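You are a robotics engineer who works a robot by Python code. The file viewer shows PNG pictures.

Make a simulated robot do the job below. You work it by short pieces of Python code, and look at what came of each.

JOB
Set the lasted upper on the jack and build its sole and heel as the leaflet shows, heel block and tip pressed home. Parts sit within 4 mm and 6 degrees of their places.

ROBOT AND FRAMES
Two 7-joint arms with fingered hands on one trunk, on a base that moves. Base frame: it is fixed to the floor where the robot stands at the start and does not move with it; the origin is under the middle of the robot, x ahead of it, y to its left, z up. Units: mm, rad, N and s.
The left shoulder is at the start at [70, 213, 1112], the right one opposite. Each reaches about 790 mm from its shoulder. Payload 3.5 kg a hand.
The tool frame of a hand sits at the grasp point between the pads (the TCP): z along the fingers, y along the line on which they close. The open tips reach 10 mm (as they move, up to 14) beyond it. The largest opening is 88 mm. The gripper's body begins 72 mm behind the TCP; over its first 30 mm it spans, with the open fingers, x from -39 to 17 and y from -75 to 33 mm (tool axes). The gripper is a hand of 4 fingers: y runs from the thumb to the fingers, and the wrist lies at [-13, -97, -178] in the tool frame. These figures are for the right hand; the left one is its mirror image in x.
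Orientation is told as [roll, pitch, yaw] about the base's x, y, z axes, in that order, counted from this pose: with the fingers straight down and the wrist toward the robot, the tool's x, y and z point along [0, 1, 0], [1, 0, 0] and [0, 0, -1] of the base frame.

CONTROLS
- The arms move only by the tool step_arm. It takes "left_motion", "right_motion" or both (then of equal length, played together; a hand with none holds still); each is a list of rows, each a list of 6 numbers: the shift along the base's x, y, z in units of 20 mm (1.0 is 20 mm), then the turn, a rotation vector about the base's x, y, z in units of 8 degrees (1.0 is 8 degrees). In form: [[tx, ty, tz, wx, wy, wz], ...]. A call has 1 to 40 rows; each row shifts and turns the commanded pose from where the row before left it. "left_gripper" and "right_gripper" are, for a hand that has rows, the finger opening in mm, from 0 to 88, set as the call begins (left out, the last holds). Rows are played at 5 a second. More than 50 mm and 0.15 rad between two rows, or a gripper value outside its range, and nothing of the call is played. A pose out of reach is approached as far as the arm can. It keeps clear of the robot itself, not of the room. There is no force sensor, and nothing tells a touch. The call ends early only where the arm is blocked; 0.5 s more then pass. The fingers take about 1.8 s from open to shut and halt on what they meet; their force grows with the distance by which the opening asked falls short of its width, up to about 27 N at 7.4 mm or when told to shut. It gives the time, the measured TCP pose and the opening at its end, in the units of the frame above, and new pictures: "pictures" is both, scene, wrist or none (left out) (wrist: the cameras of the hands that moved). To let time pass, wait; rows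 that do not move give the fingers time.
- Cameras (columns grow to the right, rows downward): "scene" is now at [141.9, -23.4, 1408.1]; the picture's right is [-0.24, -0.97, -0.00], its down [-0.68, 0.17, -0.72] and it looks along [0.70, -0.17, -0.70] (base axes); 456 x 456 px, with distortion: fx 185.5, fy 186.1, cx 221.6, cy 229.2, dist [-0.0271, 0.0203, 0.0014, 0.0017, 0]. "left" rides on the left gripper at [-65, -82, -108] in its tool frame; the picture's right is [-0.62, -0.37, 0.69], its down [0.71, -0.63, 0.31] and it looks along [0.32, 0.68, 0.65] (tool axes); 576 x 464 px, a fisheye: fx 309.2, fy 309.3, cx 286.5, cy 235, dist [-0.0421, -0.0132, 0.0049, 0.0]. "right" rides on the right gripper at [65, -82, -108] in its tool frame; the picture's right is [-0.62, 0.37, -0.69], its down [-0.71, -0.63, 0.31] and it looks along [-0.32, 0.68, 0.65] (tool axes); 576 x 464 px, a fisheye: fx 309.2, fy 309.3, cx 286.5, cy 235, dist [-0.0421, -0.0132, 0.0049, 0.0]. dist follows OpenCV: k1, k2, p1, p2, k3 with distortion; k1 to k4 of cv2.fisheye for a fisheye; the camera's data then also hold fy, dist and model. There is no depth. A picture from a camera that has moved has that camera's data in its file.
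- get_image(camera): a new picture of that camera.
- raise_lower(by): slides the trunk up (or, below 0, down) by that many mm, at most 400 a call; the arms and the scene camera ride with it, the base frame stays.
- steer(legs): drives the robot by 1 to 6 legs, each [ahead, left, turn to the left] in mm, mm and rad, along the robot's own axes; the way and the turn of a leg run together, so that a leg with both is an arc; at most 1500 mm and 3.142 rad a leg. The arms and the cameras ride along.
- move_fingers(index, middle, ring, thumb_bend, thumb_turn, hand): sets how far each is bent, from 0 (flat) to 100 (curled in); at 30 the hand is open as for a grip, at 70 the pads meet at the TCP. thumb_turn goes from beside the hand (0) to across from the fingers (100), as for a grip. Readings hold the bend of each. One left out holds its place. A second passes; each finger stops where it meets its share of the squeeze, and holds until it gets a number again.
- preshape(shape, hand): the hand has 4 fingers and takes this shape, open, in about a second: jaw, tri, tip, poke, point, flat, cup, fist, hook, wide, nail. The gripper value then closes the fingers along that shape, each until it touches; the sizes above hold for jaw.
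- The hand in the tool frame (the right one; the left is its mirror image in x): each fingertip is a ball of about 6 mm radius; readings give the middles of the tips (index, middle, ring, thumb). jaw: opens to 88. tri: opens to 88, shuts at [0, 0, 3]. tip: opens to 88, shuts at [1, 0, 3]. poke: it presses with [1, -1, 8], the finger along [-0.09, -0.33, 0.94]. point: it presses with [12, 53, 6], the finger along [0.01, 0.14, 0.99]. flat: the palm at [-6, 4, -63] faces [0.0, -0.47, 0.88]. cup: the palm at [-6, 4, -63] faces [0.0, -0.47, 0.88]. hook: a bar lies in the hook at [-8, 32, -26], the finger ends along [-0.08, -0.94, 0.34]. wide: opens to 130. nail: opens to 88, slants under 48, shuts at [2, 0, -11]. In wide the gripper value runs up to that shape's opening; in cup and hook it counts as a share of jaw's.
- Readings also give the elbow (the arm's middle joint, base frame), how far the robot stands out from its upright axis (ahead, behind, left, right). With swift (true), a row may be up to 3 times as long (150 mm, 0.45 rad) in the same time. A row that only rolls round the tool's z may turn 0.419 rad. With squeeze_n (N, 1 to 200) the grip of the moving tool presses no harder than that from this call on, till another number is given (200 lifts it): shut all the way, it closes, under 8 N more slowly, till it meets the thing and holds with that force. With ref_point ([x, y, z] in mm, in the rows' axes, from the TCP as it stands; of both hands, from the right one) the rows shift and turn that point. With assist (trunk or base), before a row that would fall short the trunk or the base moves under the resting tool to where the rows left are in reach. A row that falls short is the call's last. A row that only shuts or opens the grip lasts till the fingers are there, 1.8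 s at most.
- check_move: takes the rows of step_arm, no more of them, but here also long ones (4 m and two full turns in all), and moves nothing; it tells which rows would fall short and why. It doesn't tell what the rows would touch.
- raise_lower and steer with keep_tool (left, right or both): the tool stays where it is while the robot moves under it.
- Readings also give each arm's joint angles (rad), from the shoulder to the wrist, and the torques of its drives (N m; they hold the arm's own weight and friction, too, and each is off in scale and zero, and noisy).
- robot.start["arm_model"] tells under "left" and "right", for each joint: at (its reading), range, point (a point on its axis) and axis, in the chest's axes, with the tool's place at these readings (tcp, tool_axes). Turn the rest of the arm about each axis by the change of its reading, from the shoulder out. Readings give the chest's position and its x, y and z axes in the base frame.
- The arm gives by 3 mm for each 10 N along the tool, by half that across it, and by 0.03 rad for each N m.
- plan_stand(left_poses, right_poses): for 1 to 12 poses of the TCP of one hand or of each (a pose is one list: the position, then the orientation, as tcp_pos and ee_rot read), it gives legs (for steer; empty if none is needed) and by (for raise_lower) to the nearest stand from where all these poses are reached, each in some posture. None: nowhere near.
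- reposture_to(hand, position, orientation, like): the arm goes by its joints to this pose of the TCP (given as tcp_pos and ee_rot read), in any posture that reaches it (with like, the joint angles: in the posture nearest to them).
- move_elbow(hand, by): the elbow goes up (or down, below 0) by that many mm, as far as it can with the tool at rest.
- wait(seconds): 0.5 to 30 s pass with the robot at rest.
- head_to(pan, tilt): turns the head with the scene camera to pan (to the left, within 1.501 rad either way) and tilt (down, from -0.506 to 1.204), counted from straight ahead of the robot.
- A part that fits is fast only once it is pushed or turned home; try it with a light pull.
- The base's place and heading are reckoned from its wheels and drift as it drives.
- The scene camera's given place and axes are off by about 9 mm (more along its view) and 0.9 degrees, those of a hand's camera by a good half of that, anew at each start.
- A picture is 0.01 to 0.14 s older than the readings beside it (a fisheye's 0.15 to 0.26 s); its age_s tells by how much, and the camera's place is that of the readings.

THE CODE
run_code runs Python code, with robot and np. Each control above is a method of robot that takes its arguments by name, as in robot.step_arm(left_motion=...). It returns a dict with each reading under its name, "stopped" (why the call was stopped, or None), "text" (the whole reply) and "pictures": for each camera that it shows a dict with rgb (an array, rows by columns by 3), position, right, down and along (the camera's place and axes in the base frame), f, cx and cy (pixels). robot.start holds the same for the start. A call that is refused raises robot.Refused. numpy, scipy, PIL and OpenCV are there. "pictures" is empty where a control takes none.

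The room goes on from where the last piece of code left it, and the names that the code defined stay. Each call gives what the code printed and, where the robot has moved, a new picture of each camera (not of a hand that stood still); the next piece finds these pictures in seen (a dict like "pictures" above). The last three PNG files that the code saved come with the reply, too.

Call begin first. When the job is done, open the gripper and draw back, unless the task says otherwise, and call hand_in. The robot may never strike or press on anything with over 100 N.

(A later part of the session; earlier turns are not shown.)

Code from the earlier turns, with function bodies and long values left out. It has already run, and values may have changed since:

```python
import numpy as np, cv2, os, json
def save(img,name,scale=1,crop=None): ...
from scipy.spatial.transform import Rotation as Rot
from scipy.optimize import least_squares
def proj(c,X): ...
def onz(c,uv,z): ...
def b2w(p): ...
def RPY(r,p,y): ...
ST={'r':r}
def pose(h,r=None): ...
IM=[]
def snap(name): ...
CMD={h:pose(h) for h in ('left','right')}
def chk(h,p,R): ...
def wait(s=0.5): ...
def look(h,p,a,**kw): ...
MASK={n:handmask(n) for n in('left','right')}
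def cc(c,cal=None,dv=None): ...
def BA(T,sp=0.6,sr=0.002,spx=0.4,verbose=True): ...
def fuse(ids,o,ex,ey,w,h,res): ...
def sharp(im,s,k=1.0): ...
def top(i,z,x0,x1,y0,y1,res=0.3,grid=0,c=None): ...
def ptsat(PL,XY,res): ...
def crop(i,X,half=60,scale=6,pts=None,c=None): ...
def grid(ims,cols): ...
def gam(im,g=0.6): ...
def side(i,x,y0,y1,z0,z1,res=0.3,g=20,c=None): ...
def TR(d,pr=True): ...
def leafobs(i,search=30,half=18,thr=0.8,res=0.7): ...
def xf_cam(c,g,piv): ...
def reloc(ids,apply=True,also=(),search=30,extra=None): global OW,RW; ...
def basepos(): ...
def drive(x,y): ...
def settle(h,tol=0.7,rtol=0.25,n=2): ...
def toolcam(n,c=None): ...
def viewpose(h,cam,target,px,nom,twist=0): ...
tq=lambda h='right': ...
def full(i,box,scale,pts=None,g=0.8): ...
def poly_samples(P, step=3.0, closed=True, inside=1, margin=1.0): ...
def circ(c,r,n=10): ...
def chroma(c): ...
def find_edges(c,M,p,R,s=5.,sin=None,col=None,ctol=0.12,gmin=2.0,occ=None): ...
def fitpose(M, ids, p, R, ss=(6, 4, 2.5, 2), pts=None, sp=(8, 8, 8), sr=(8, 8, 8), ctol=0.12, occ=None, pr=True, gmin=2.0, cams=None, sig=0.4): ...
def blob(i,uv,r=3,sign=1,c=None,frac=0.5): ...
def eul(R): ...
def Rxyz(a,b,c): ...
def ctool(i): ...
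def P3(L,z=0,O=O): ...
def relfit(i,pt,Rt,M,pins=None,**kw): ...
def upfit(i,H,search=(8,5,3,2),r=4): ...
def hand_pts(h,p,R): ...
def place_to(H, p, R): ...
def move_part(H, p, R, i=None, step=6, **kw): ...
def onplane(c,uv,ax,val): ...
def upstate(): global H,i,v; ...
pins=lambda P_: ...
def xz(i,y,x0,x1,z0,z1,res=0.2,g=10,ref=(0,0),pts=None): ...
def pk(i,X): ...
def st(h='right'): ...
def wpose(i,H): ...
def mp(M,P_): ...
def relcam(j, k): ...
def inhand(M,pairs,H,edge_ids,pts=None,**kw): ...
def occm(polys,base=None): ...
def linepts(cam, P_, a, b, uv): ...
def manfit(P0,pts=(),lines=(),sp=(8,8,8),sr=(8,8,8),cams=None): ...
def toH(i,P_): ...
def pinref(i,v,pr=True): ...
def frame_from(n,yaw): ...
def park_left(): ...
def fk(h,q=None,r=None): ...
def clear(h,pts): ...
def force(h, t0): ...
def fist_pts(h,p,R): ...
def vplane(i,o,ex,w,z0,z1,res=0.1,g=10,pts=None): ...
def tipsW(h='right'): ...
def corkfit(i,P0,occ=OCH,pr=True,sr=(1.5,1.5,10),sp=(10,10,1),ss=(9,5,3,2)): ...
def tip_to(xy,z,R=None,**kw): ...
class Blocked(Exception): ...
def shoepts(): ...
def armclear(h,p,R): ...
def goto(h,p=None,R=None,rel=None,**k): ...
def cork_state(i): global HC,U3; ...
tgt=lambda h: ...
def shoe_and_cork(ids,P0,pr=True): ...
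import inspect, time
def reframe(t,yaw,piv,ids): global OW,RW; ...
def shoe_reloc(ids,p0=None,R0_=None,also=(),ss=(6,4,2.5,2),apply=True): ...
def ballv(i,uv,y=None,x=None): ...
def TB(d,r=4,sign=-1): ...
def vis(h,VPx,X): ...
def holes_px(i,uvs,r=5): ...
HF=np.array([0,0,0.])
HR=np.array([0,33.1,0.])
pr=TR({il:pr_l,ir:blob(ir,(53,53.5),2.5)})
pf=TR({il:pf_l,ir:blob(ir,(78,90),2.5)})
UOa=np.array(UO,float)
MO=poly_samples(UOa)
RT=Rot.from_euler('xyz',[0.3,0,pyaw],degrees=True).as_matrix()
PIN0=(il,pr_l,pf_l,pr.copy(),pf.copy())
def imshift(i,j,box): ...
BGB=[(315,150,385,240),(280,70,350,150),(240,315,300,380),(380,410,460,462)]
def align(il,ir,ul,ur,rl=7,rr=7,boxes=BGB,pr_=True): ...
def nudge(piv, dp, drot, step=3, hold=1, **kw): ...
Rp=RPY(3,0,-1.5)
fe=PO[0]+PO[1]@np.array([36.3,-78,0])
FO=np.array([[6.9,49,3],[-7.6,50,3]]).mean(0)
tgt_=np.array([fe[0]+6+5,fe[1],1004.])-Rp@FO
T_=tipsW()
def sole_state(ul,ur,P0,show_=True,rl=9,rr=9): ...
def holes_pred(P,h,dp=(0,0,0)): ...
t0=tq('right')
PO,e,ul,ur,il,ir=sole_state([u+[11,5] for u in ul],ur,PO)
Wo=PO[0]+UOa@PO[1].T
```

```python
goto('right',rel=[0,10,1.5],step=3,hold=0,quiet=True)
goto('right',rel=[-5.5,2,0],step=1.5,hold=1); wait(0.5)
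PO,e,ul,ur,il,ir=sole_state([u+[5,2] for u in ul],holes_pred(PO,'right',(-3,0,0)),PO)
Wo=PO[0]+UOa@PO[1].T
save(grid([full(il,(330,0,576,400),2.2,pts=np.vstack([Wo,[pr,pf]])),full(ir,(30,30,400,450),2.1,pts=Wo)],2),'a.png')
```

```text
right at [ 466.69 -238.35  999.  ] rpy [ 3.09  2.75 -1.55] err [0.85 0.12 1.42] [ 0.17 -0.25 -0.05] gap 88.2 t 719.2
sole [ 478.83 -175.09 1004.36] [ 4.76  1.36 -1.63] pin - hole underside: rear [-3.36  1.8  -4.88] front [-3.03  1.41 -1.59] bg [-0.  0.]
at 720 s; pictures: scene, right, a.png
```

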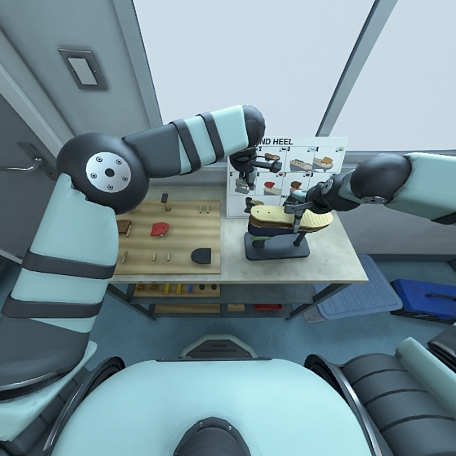

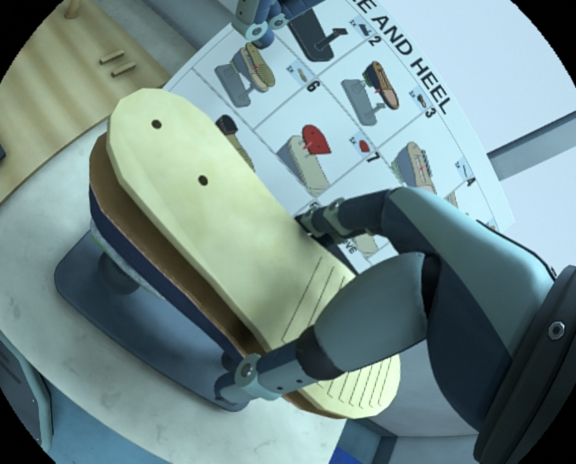

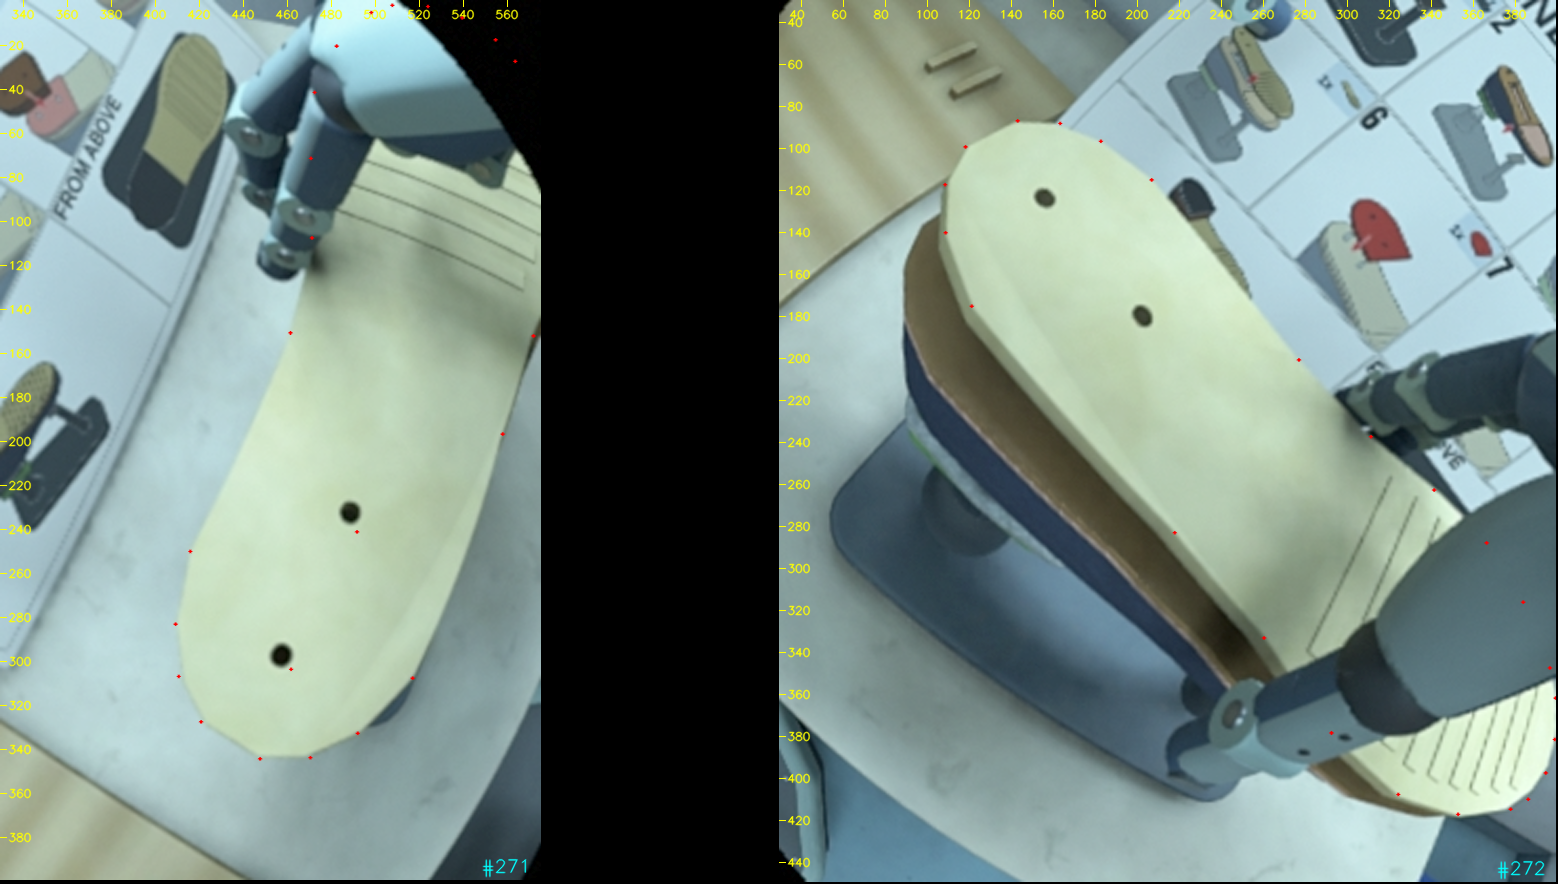

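```python
goto('right',rel=[-3.0,2,0],step=1.0,hold=1); wait(0.8)
il=snap('left')['id']; ir=snap('right')['id']
save(grid([gam(full(il,(400,180,560,360),4.5,pts=[pr,pf]),.7),full(ir,(30,30,400,450),1.93)],2),'a.png')
```

```text
right at [ 463.66 -236.5   998.1 ] rpy [ 3.09  2.75 -1.55] err [ 0.82 -0.03  0.52] [ 0.17 -0.25 -0.05] gap 85.1 t 720.8
at 722 s; pictures: scene, right, a.png
```

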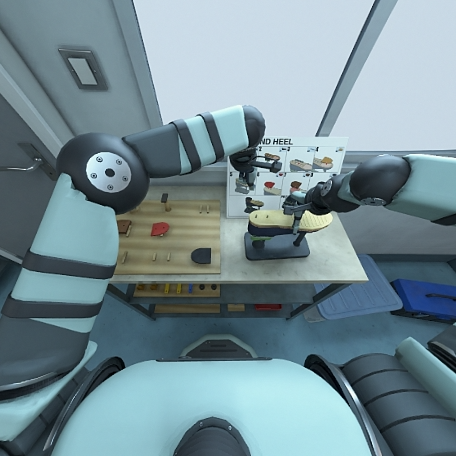

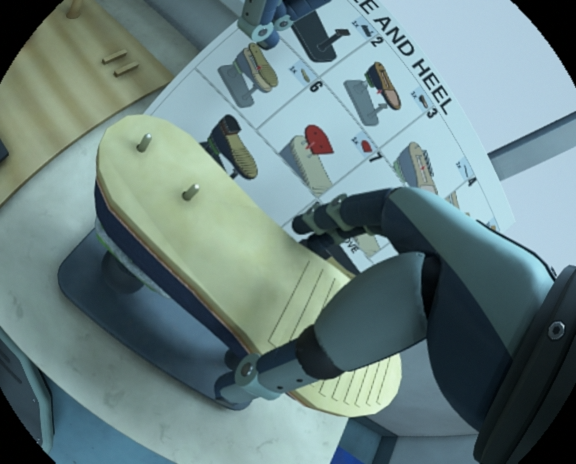

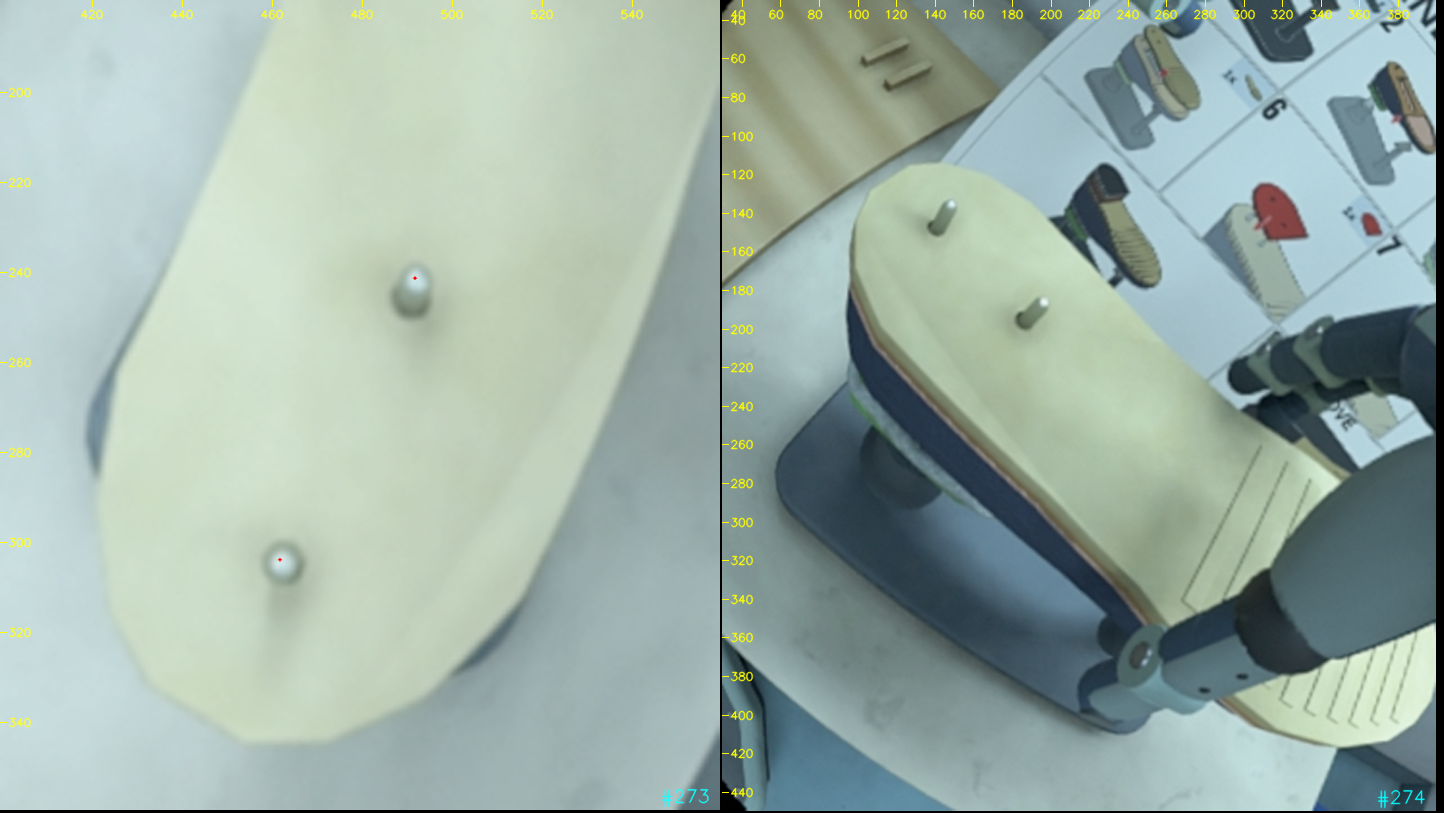

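```python
goto('right',rel=[4,0,0],step=2,quiet=True); goto('right',rel=[0,0,35],step=8,quiet=True)
SHOETOP=[6,0]
i1=look('right',[480,-330,1045],(0,0,0),quiet=True)
i2=look('right',[540,-400,1040],(0,0,0),quiet=True)
i3=look('right',[450,-400,1000],(0,-25,0),quiet=True)
il=snap('left')['id']
P0=(np.r_[pf[:2],987.],RT)
for j in (i1,i2):
    P=fitpose(MO,[j],*P0,ss=(6,4,2.5,2),sp=(3,3,1),sr=(1,1,3),occ={j:MASK['right']},ctol=0.12)
save(grid([full(j,(0,40,400,440),1.5) for j in (i1,i2,i3) if j is not None],3),'a.png')
```

```text
fit p [ 476.4  -173.95  985.39] rot [-0.8  -1.18 -1.32] sd [0.22 0.22 0.53 0.15 0.45 0.08] {275: (144, 0.23)}
fit p [ 475.42 -174.88  986.82] rot [1.35 0.5  0.24] sd [0.6  0.3  0.9  0.44 0.91 0.19] {276: (66, 0.17)}
at 730 s; pictures: scene, right, a.png
```

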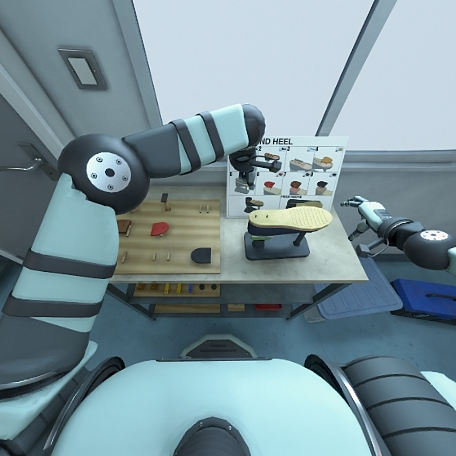

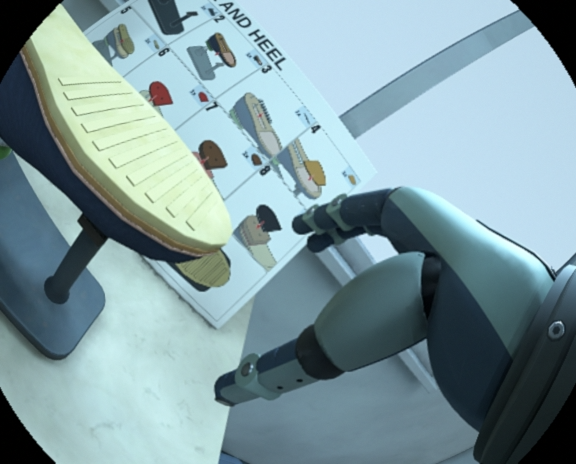

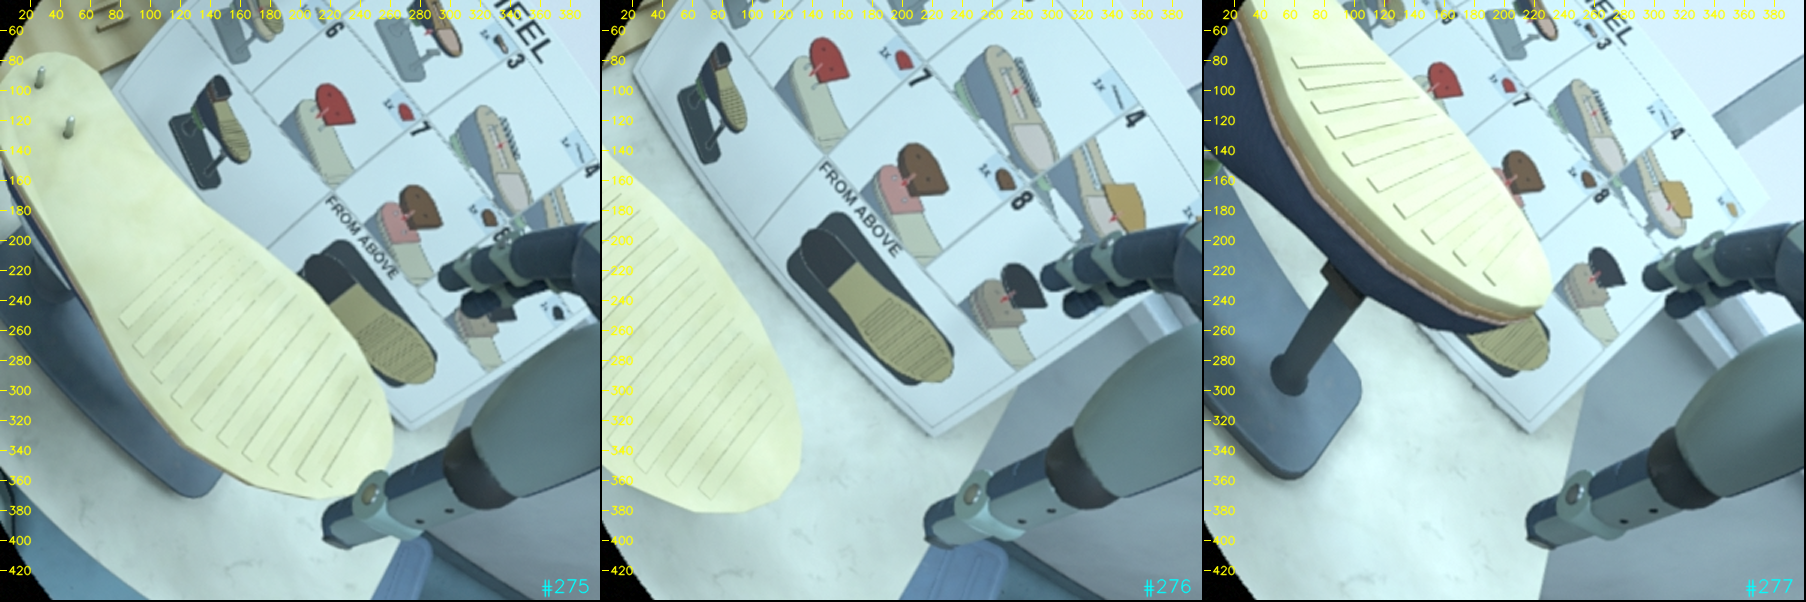

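```python
save(full(i3,(0,40,260,290),4),'a.png')
save(grid([full(253,(270,0,440,170),5),full(i2,(90,50,350,300),3.4)],2),'b.png')
```

```text
at 730 s; pictures: a.png, b.png
```

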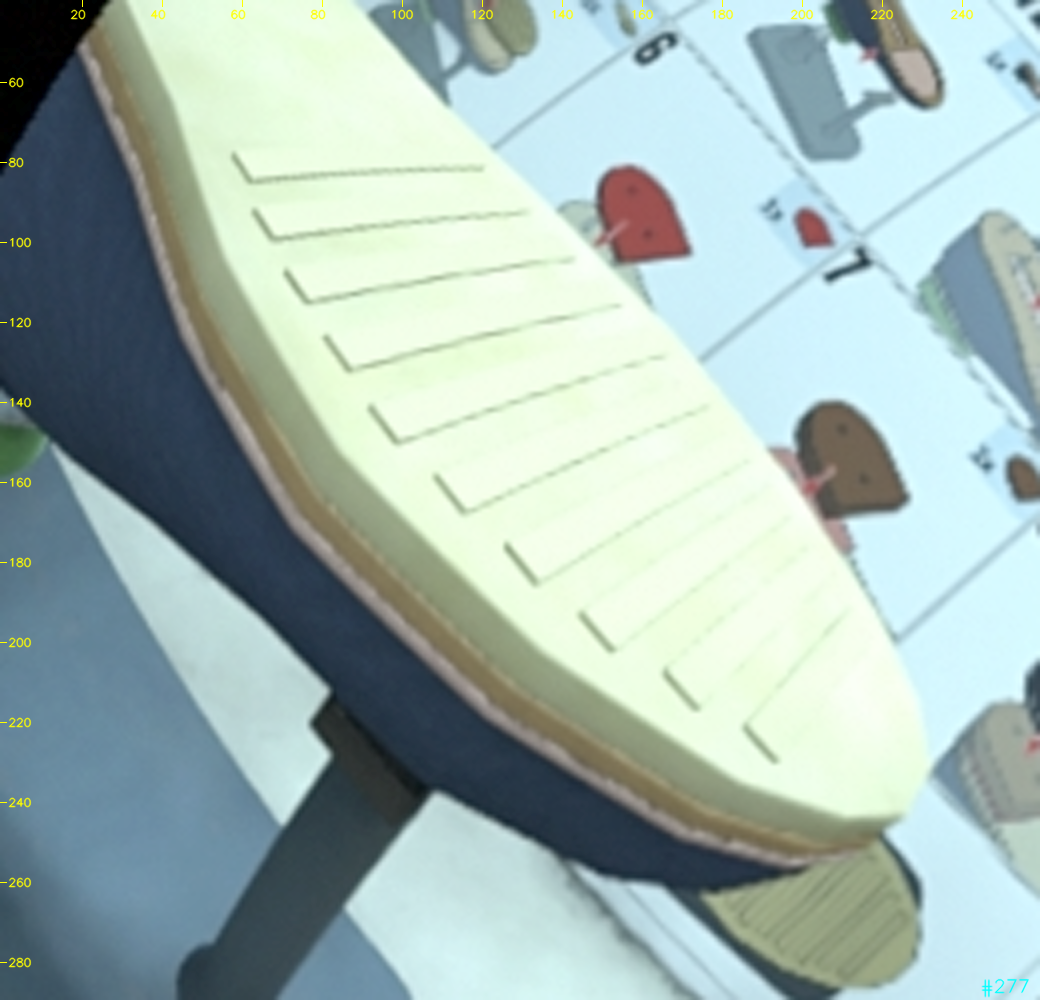

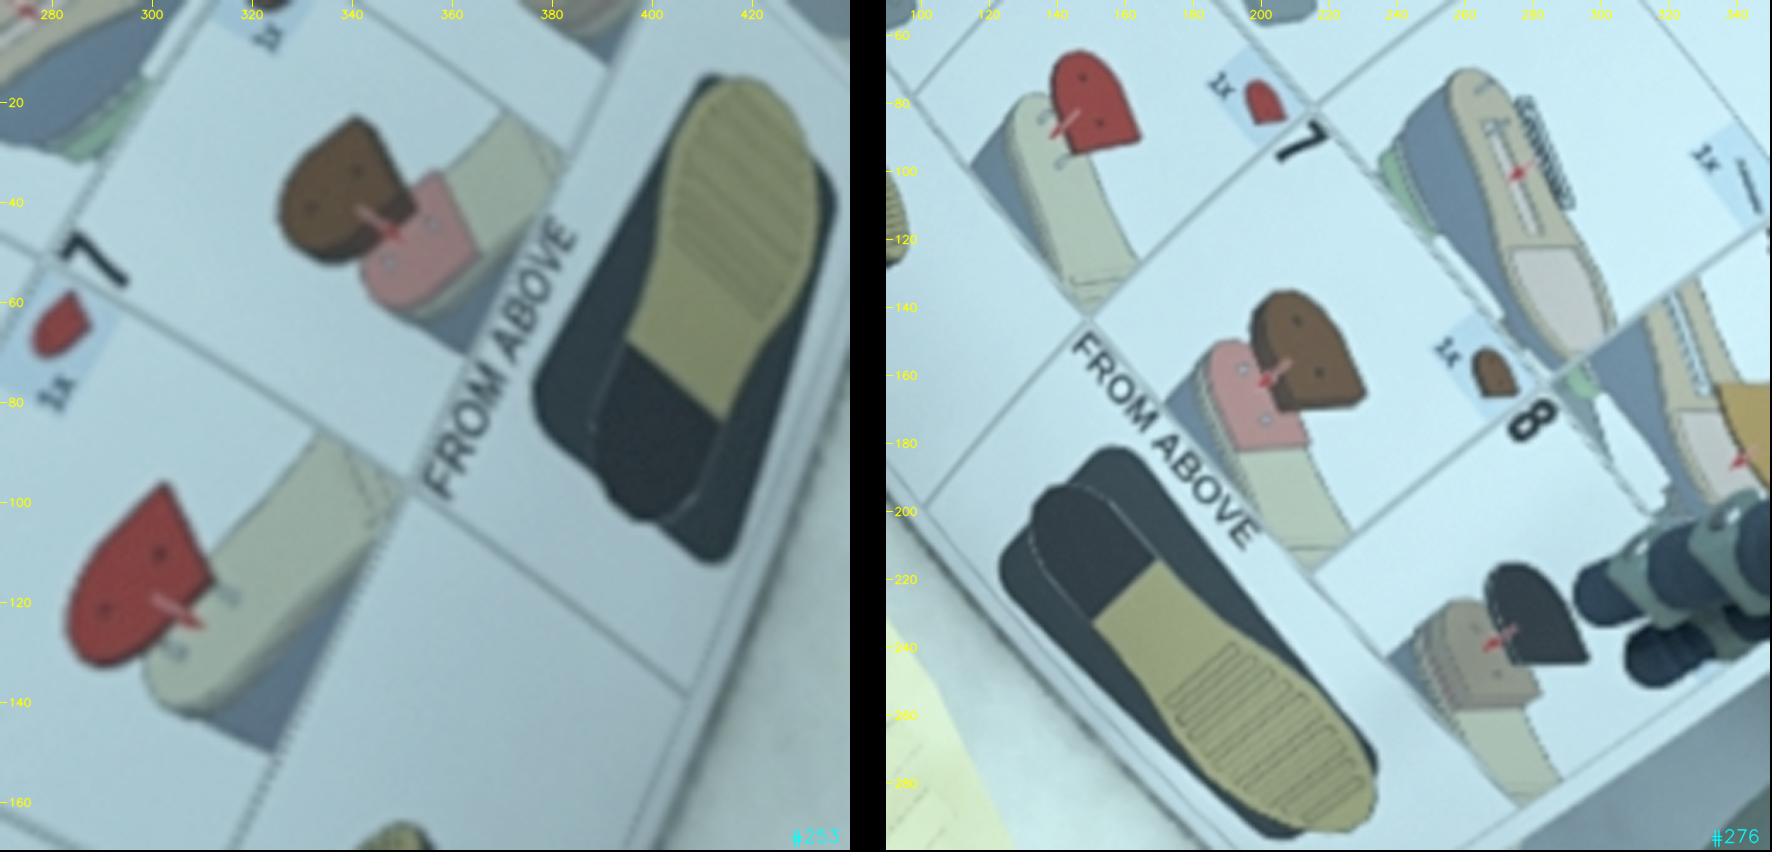

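```python
goto('right',[450,-400,1070],RPY(0,0,0),quiet=True)
AM=robot.start['arm_model']
def fkq(h,q):
    m=AM[h]; Rm=np.eye(3); t=np.zeros(3); P_=[]
    for k in range(7):
        pt=np.array(m['point'][k]); P_.append(Rm@pt+t); Q=Rot.from_rotvec(np.array(m['axis'][k])/np.linalg.norm(m['axis'][k])*(q[k]-m['at'][k])).as_matrix()
        t=Rm@(pt-Q@pt)+t; Rm=Rm@Q
    return Rm@np.array(m['tcp'])+t,Rm@np.array(m['tool_axes']).T,np.array(P_)
def ik(h,p,R,base,n=12,seed=0,q0=None):
    # base=(x,y,heading,chest z) in W
    Rb=Rot.from_rotvec([0,0,base[2]]).as_matrix(); pc=Rb.T@(np.array(p,float)-[base[0],base[1],base[3]]); Rc=Rb.T@R
    lo,hi=np.array(AM[h]['range']).T; rng=np.random.default_rng(seed); out=[]
    def f(q):
        a,b,_=fkq(h,q); u=(q-(lo+hi)/2)/((hi-lo)/2)
        return np.r_[a-pc,200*Rot.from_matrix(b@Rc.T).as_rotvec(),0.5*u**5]
    for k in range(n):
        s=least_squares(f,np.clip(q0,lo+.01,hi-.01) if (q0 is not None and k==0) else rng.uniform(lo+.2,hi-.2),bounds=(lo,hi),max_nfev=60)
        if np.linalg.norm(s.fun[:6])<1: 
            P_=fkq(h,s.x)[2]; out.append((np.min(np.minimum(s.x-lo,hi-s.x)),s.x,Rb@P_[3]+[base[0],base[1],base[3]]))
    out.sort(key=lambda o:-o[0]); return out
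q=np.array(ST['r']['right_joint angles']); print(q,fkq('right',q)[0],pose('right')[0],basepos(),ST['r']['chest position'])
t_=time.time()
for h,b in (('right',(30,150,0,1110)),('right',(30,150,0,1260)),('right',(30,0,0,1200)),('left',(30,300,0,1110)),('left',(30,300,0,1260)),('left',(30,100,0,1260))):
    o=ik(h,[548,198,838],RPY(0,0,180),b,n=6); print(h,b,[(round(x[0],2),x[1].round(2).tolist(),x[2].round().tolist()) for x in o[:2]])
print(time.time()-t_)
```

```text
[ 2.69  1.27  1.04  1.92  1.45 -0.11 -0.96] [ 445.39 -375.48  -36.27] [ 450.58 -399.69 1071.9 ] (np.float64(1.2951801887323655), np.float64(-23.11933287075531), np.float64(-0.007011850234457745)) [258.4, -402.7, 1111.6]
right (30, 150, 0, 1110) []
right (30, 150, 0, 1260) []
right (30, 0, 0, 1200) []
left (30, 300, 0, 1110) []
left (30, 300, 0, 1260) []
left (30, 100, 0, 1260) []
3.5555419921875
at 732 s; pictures: scene, right
```

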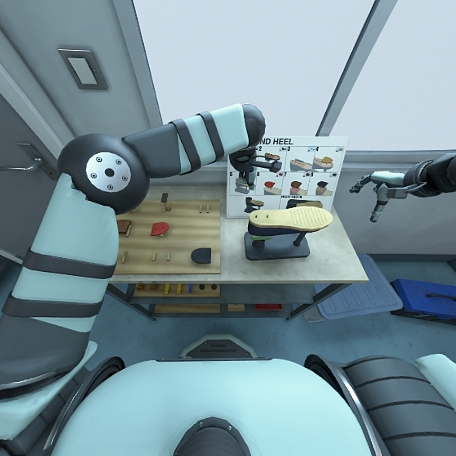

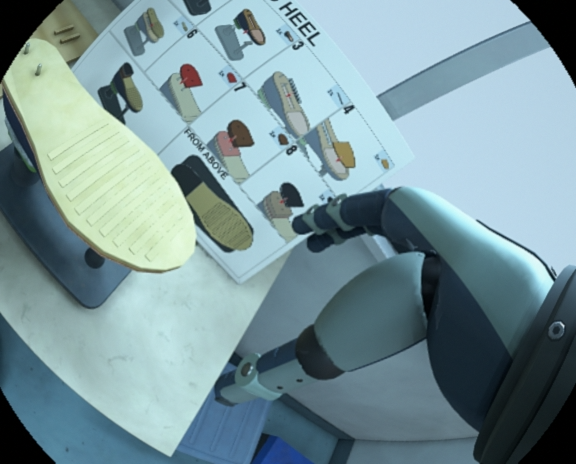

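```python
t_=time.time()
def scan(h,p,b,yaws,n=5):
    res=[];q0=None
    for yv in yaws:
        o=ik(h,p,RPY(0,0,yv),b,n=n,q0=q0); q0=o[0][1] if o else q0; res.append((yv,round(float(o[0][0]),2) if o else None))
    print(h,p,b,res)
Y=[-120,-90,-60,-30,0,30,60,90,120,150]
scan('right',[430,320,838],(10,370,0,1110),Y)
scan('right',[430,320,838],(10,560,0,1110),Y)
scan('right',[430,320,838],(10,270,0,1200),Y)
scan('right',[430,172,838],(10,270,0,1110),Y)
scan('left',[430,320,838],(10,270,0,1110),Y)
scan('right',[476,-156,995],(10,0,0,1110),Y)
scan('right',[476,-156,995],(40,0,0,1260),Y+[180])
print(time.time()-t_)
```

```text
right [430, 320, 838] (10, 370, 0, 1110) [(-120, None), (-90, None), (-60, None), (-30, None), (0, 0.13), (30, 0.3), (60, 0.4), (90, 0.6), (120, 0.76), (150, 0.42)]
right [430, 320, 838] (10, 560, 0, 1110) [(-120, None), (-90, None), (-60, 0.32), (-30, 0.18), (0, 0.16), (30, 0.27), (60, 0.46), (90, 0.69), (120, 0.67), (150, 0.55)]
right [430, 320, 838] (10, 270, 0, 1200) [(-120, None), (-90, None), (-60, None), (-30, 0.06), (0, 0.36), (30, 0.48), (60, 0.7), (90, 0.71), (120, 0.52), (150, 0.22)]
right [430, 172, 838] (10, 270, 0, 1110) [(-120, None), (-90, None), (-60, None), (-30, None), (0, 0.22), (30, 0.25), (60, 0.38), (90, 0.58), (120, 0.78), (150, 0.46)]
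left [430, 320, 838] (10, 270, 0, 1110) [(-120, 0.76), (-90, 0.6), (-60, 0.4), (-30, 0.31), (0, 0.32), (30, 0.19), (60, 0.06), (90, 0.0), (120, None), (150, 0.01)]
right [476, -156, 995] (10, 0, 0, 1110) [(-120, None), (-90, None), (-60, None), (-30, 0.23), (0, 0.32), (30, 0.38), (60, 0.56), (90, 0.7), (120, 0.59), (150, 0.45)]
right [476, -156, 995] (40, 0, 0, 1260) [(-120, None), (-90, None), (-60, 0.3), (-30, 0.29), (0, 0.23), (30, 0.28), (60, 0.44), (90, 0.65), (120, 0.82), (150, 0.48), (180, 0.25)]
45.216365814208984
at 732 s; pictures: none, as the robot has not moved
```

```python
goto('left',rel=[0,40,70],quiet=True); park_left()
goto('right',[450,-250,1070],RPY(0,0,0),quiet=True)
r=drive(15,280)
goto('right',[500,120,1050],RPY(0,0,0),quiet=True)
ids=[]
for p,a in (([540,140,900],(0,0,0)),([560,170,880],(0,0,0)),([530,150,875],(0,-15,0))):
    i=look('right',p,a,quiet=True); ids.append(i)
print(ids)
save(grid([gam(crop(i,[548,197,835],70,4),.8) for i in ids if i is not None],3),'a.png')
```

```text
base [ 15.92 283.03  -0.01] stopped None
[279, 280, 281]
at 750 s; pictures: scene, right, left, a.png
```

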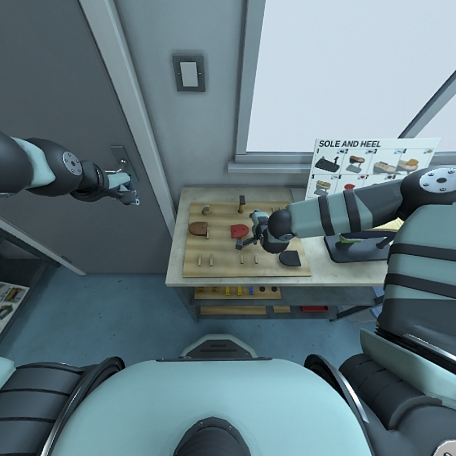

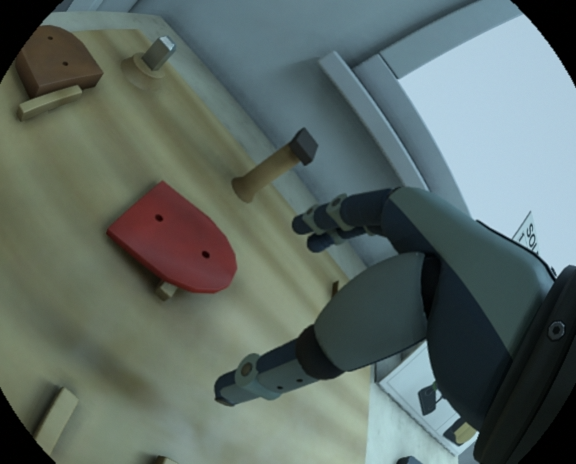

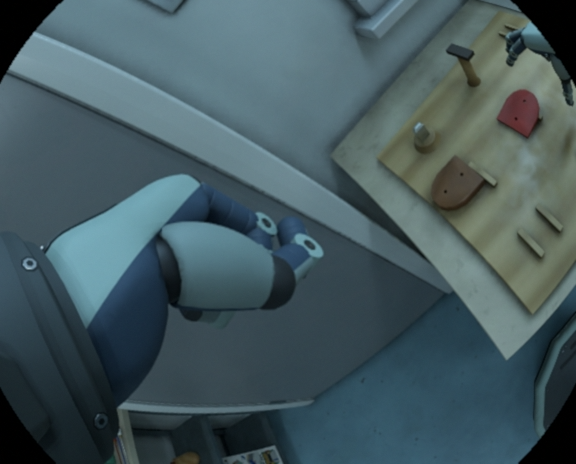

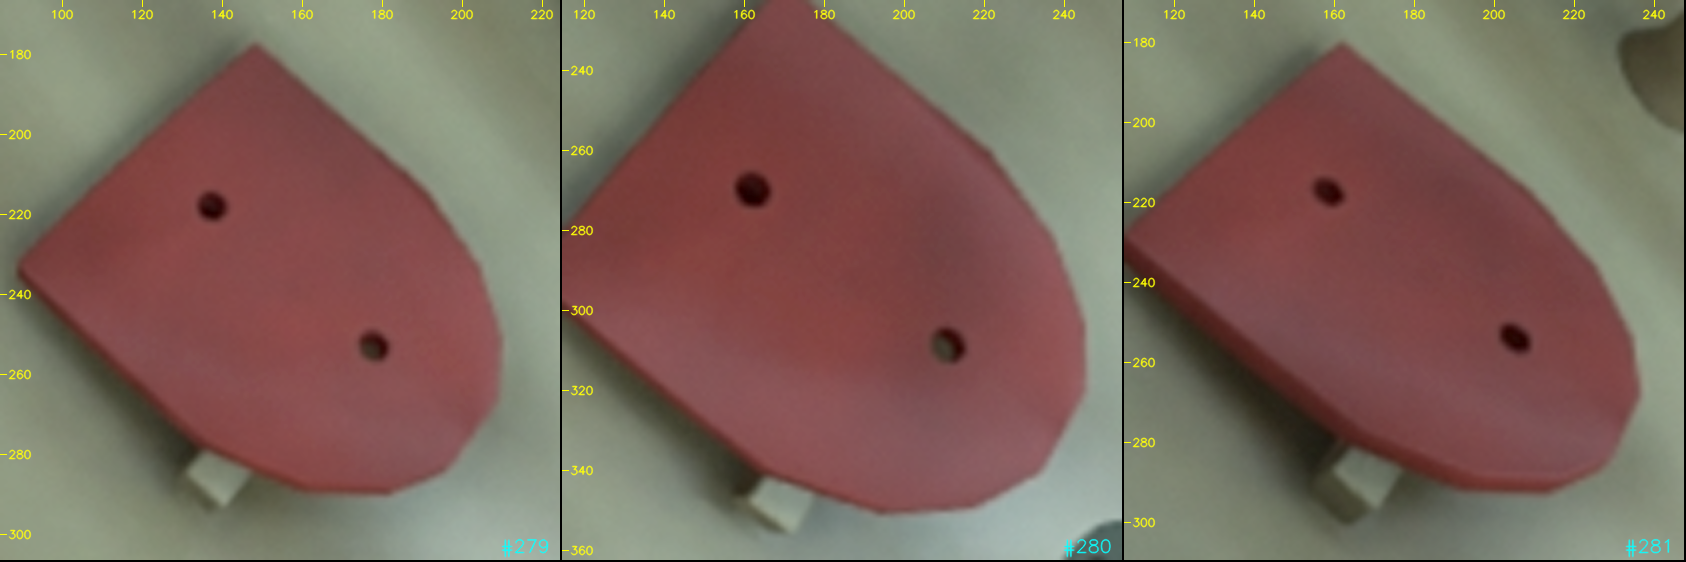

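```python
i1,i2,i3=ids
uf={i1:blob(i1,(137.5,218),6,-1),i2:blob(i2,(162,270),6,-1),i3:blob(i3,(158.5,217.5),6,-1)}
ur_={i1:blob(i1,(178,253),6,-1),i2:(211,308.7),i3:blob(i3,(205.5,254),6,-1)}
lf_f=TR(uf); lf_r=TR(ur_)
cA=TR({i1:(148,177),i3:(162,180),i2:(168,218)}) if False else TR({i1:(148,177),i3:(162,180)})
d=lf_r-lf_f
def HO(y0): return np.array([[7.7,53.1,0],[17.2,47.6,0],[23.8,38.6,0],[28.9,23.6,0],[29,y0,0],[-29,y0,0],[-28.9,23.6,0],[-23.8,38.6,0],[-17.2,47.6,0],[-7.7,53.1,0]])
R_=Rot.from_euler('xyz',[np.arcsin(d[2]/33),0,np.arctan2(-d[0],d[1])]).as_matrix(); print('corner local',(cA-lf_f)@R_)
LO=HO(-14); ML=poly_samples(LO)
pts=[(j,HF,uf[j],.4) for j in ids]+[(j,HR,np.array(ur_[j]),.4) for j in ids]
PL=fitpose(ML,ids,lf_f,R_,ss=(5,3,2),pts=pts,sp=(2,2,2),sr=(3,5,3),occ={j:MASK['right'] for j in ids},ctol=0.15)
Wl=PL[0]+LO@PL[1].T; print(Wl.round(1).tolist())
r1=TR({i1:(131,285),i2:(161.5,347),i3:(159.5,287)}); r2=TR({i1:(140.5,293),i2:(172,355.5),i3:(170,296)})
print('rest foot',onplane(cc(i3),(163.5,300.5),0,r2[0]))
save(grid([gam(full(i,b,5,pts=np.vstack([Wl,Wl+PL[1]@[0,0,-4]])),.8) for i,b in ((i1,(80,170,220,310)),(i3,(100,170,245,310)))],2),'a.png')
```

```text
[548.49 213.26 834.92] [1.1, 1.5, 0.8]
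[549.7  181.01 840.77] [1.1, 1.5, 0.8]
[575.4  228.67 832.63] [0.2, 0.2]
corner local [-27.47 -14.57   0.29]
fit p [547.79 214.   835.77] rot [  10.2    -1.36 -178.24] sd [0.09 0.06 0.13 0.23 0.12 0.2 ] {279: (70, 0.45), 280: (59, 0.97), 281: (72, 0.33)}
    pt 279 [-1.41 -1.79]
    pt 280 [-0.01  0.58]
    pt 281 [-1.51 -0.89]
    pt 279 [-1.16 -0.99]
    pt 280 [0.85 1.09]
    pt 281 [-0.83 -0.04]
[[541.9, 161.5, 845.4], [532.2, 166.7, 844.6], [525.3, 175.3, 843.2], [519.7, 189.9, 840.6], [518.3, 226.9, 834.0], [576.3, 228.7, 832.6], [577.5, 191.7, 839.3], [572.9, 176.8, 842.0], [566.6, 167.7, 843.8], [557.3, 162.0, 845.0]]
[516.64 189.36 833.33] [1.6, 1.4, 1.0]
[516.79 182.42 833.92] [1.5, 1.3, 0.9]
rest foot [516.79 182.46 827.89]
at 750 s; pictures: a.png
```

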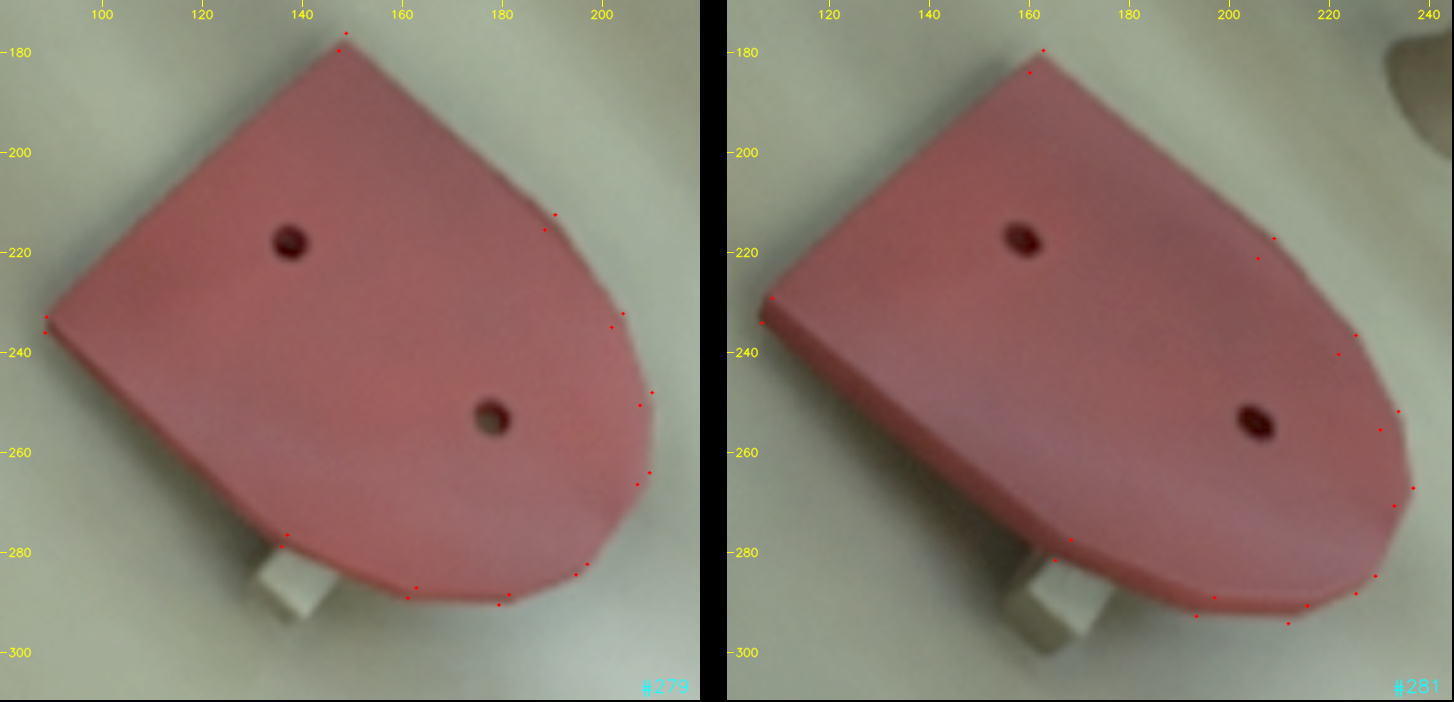

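```python
def centroid(P):
    x_,y_=P[:,0],P[:,1]; cr=x_*np.roll(y_,-1)-np.roll(x_,-1)*y_; A_=cr.sum()/2
    return np.array([((x_+np.roll(x_,-1))*cr).sum()/6/A_,((y_+np.roll(y_,-1))*cr).sum()/6/A_,0])
CL=centroid(LO); com=PL[0]+PL[1]@CL; print(CL,com)
def feel(zmin,thr=3.5,dz=1.0,h='right'):
    t0=tq(h); log=[]
    while CMD[h][0][2]>zmin:
        goto(h,rel=[0,0,-dz],hold=1,quiet=True); F=force(h,t0); log.append((round(CMD[h][0][2],1),round(pose(h)[0][2],1),round(F[2],1)))
        if F[2]>thr: break
    print(np.array(log).tolist()); return log
Rg=RPY(0,0.5,1.8)
goto('right',[577.3+6+5-49.5,197.5-1.2,880],Rg,grip=88)
goto('right',rel=[0,0,-30],step=6,hold=1); 
ir=snap('right')['id']; T_=tipsW(); print(T_)
goto('right',rel=[0,0,-6],step=3,hold=1)
feel(834)
ir2=snap('right')['id']
save(grid([gam(full(i,(180,180,400,420),3),.8) for i in (ir,ir2)],2),'a.png')
```

```text
[-0.   16.55  0.  ] [548.36 197.73 838.7 ]
right at [538.19 196.33 879.3 ] rpy [-0.06  0.57  2.  ] err [-0.61  0.03 -0.7 ] [-0.06  0.07  0.21] gap 84.9 t 750.6
right at [538.66 195.54 851.  ] rpy [-0.06  0.46  2.  ] err [-0.14 -0.76  1.  ] [-0.06 -0.04  0.21] gap 84.9 t 751.9
[[587.43 205.25 848.  ]
 [589.09 188.99 847.11]
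 [533.47 174.59 898.57]
 [488.48 193.78 850.1 ]]
right at [538.6  195.75 843.8 ] rpy [0.06 0.46 2.  ] err [-0.2  -0.55 -0.2 ] [ 0.06 -0.04  0.2 ] gap 84.9 t 752.5
[[843.0, 842.7, 1.0], [842.0, 842.2, 0.2], [841.0, 841.7, -0.1], [840.0, 840.0, -0.1], [839.0, 839.4, -0.5], [838.0, 839.0, 0.1], [837.0, 838.6, 3.4], [836.0, 838.8, 5.2]]
at 757 s; pictures: scene, right, a.png
```

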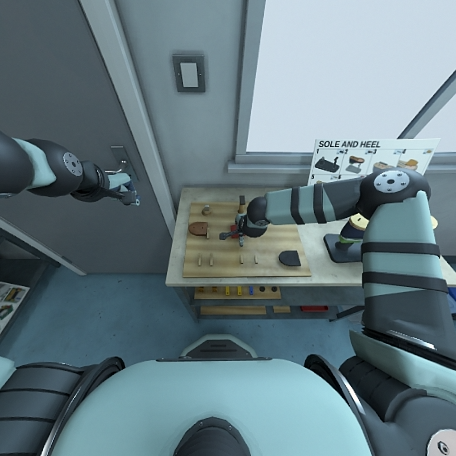

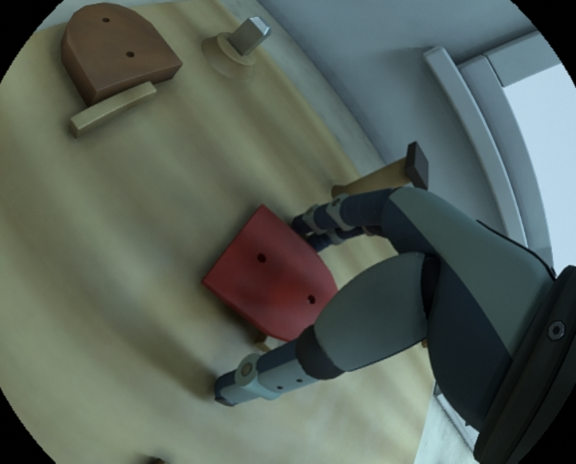

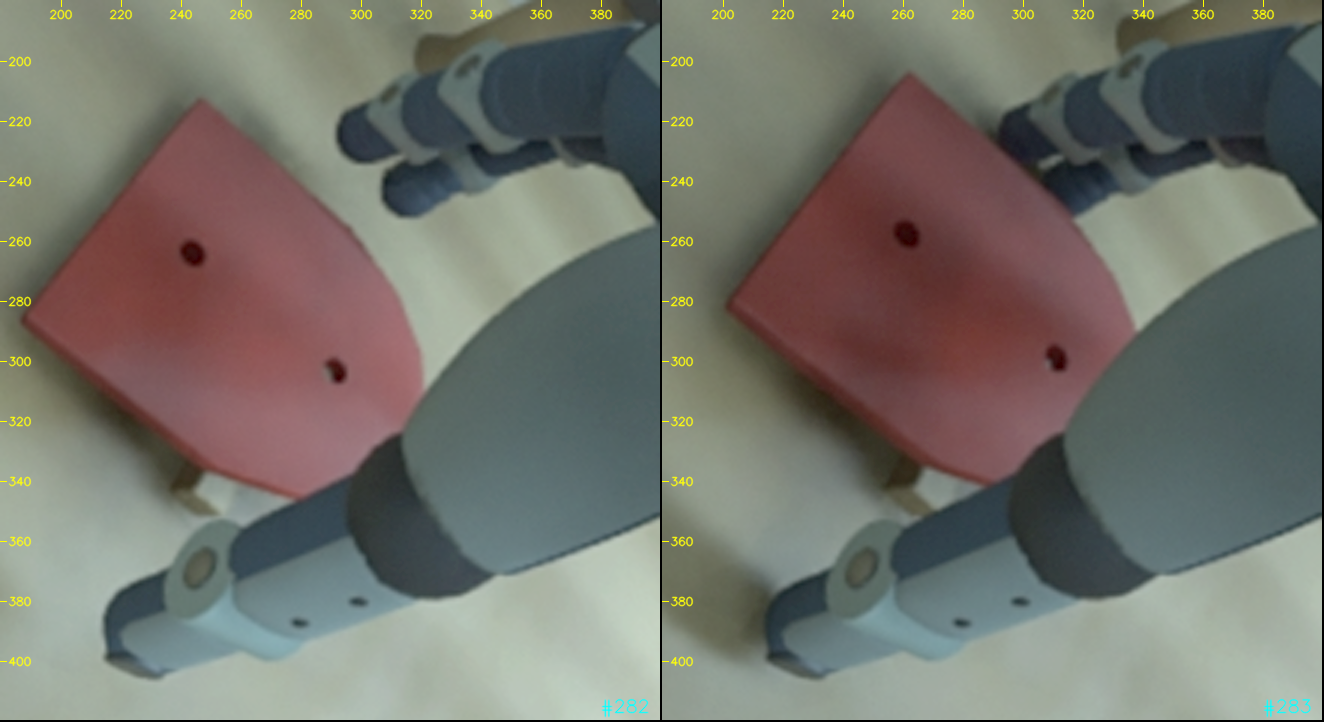

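```python
def lift_fit(P0,ids,M=None,ss=(8,5,3,2),sp=(8,8,2),sr=(3,3,5),pr=True):
    return fitpose(ML if M is None else M,ids,*P0,ss=ss,sp=sp,sr=sr,occ={j:MASK[IM[j]['name']] for j in ids},ctol=0.15,pr=pr)
p,R=CMD['right']
goto('right',[p[0],p[1]+1,839.8],step=2,hold=1)
goto('right',rel=[-11.5,-0.3,0],step=1.5,hold=1)
goto('right',rel=[3,0,0],step=3,quiet=True); goto('right',rel=[0,0,35],step=8,quiet=True)
i1=look('right',[540,170,880],(0,0,0),quiet=True)
c=cc(i1); print([proj(c,PL[0]+[-6.5,0,0]+PL[1]@X) for X in (HF,HR)])
PL2=lift_fit((PL[0]+[-6.5,0,0],PL[1]),[i1])
Wl=PL2[0]+LO@PL2[1].T
save(gam(crop(i1,[542,197,835],90,4,pts=Wl),.8),'a.png')
```

```text
right at [538.76 196.13 839.9 ] rpy [-0.17  0.34  1.95] err [-0.04 -1.17  0.1 ] [-0.17 -0.16  0.15] gap 85.4 t 757.7
right at [527.01 196.25 840.5 ] rpy [-0.06  0.34  1.95] err [-0.29 -0.75  0.7 ] [-0.05 -0.16  0.15] gap 85.4 t 759.6
[array([176.87, 252.91]), array([224.02, 290.49])]
fit p [539.52 217.07 836.44] rot [ 11.29  -1.93 178.93] sd [0.17 0.08 0.36 0.42 0.31 0.22] {284: (70, 0.2)}
at 763 s; pictures: scene, right, a.png
```

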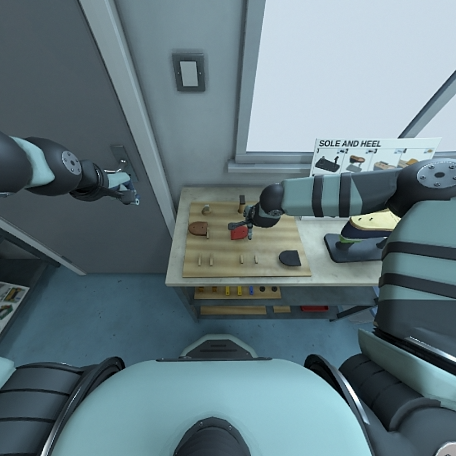

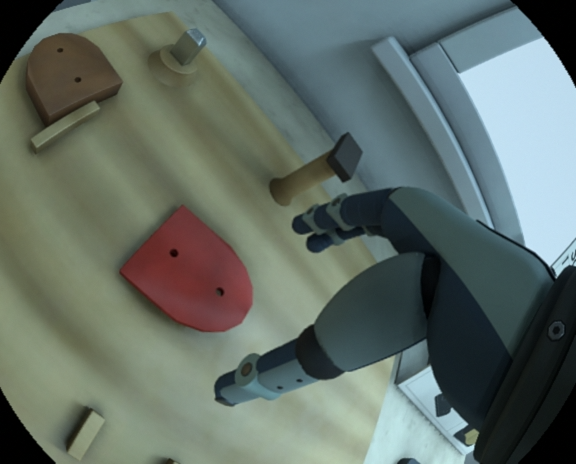

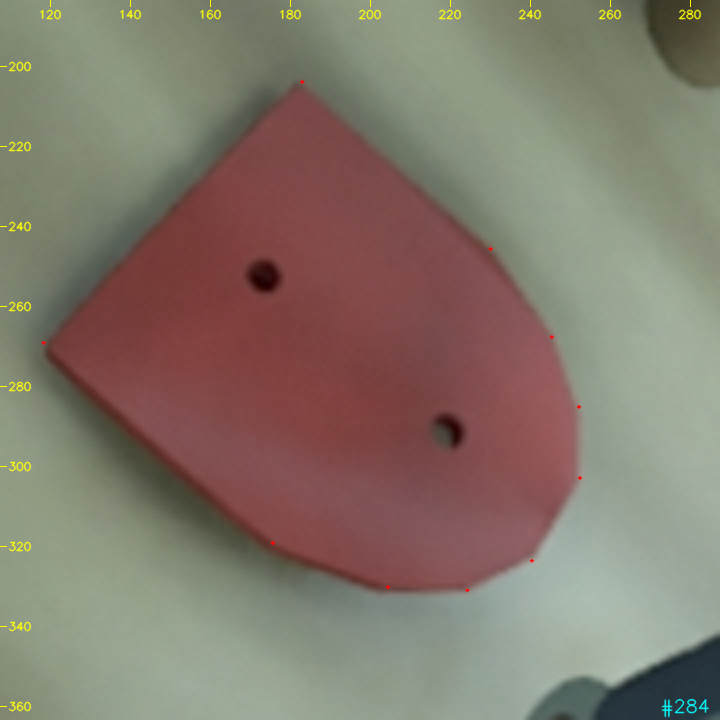

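```python
R90=RPY(0,0,90)
print(chk('right',np.array([539.5,192,880.]),R90))
goto('right',[530,185,890],quiet=True)
goto('right',[539.5,193,880],R90,hold=1); print(ST['r']['right_joint angles'],b2w(ST['r']['right_elbow']))
goto('right',[539.5,193,855],step=8,hold=1); wait(0.5)
ir=snap('right')['id']; T_=tipsW(); print(T_)
PL3=lift_fit(PL2,[ir],sp=(3,3,2),sr=(2,2,2))
save(gam(crop(ir,[540,200,835],120,3.5,pts=PL3[0]+LO@PL3[1].T),.8),'a.png')
```

```text
every row is in reach
right fingertips at the last pose, as now bent (base frame): [[731.0, -55.0, 878.0], [746.0, -51.0, 877.0], [769.0, -104.0, 927.0], [756.0, -151.0, 879.0]]
right at [539.27 191.47 880.5 ] rpy [-0.06  0.11 90.24] err [-0.23 -1.53  0.5 ] [-0.11 -0.06  0.24] gap 85.4 t 766.8
[1.981, 0.489, 0.824, 1.501, 0.363, -0.667, -1.813] [ 336.97  -53.56 1205.7 ]
right at [539.06 192.02 856.2 ] rpy [-0.06  0.   90.01] err [-0.44 -0.98  1.2 ] [ 0.   -0.06  0.01] gap 85.4 t 768.0
[[531.09 241.31 853.79]
 [547.29 241.81 853.41]
 [559.85 185.92 903.92]
 [539.1  142.01 855.1 ]]
fit p [539.96 214.39 836.2 ] rot [  11.53   -0.73 -179.86] sd [0.23 0.37 0.44 0.22 0.27 0.28] {285: (55, 0.17)}
at 769 s; pictures: scene, right, a.png
```

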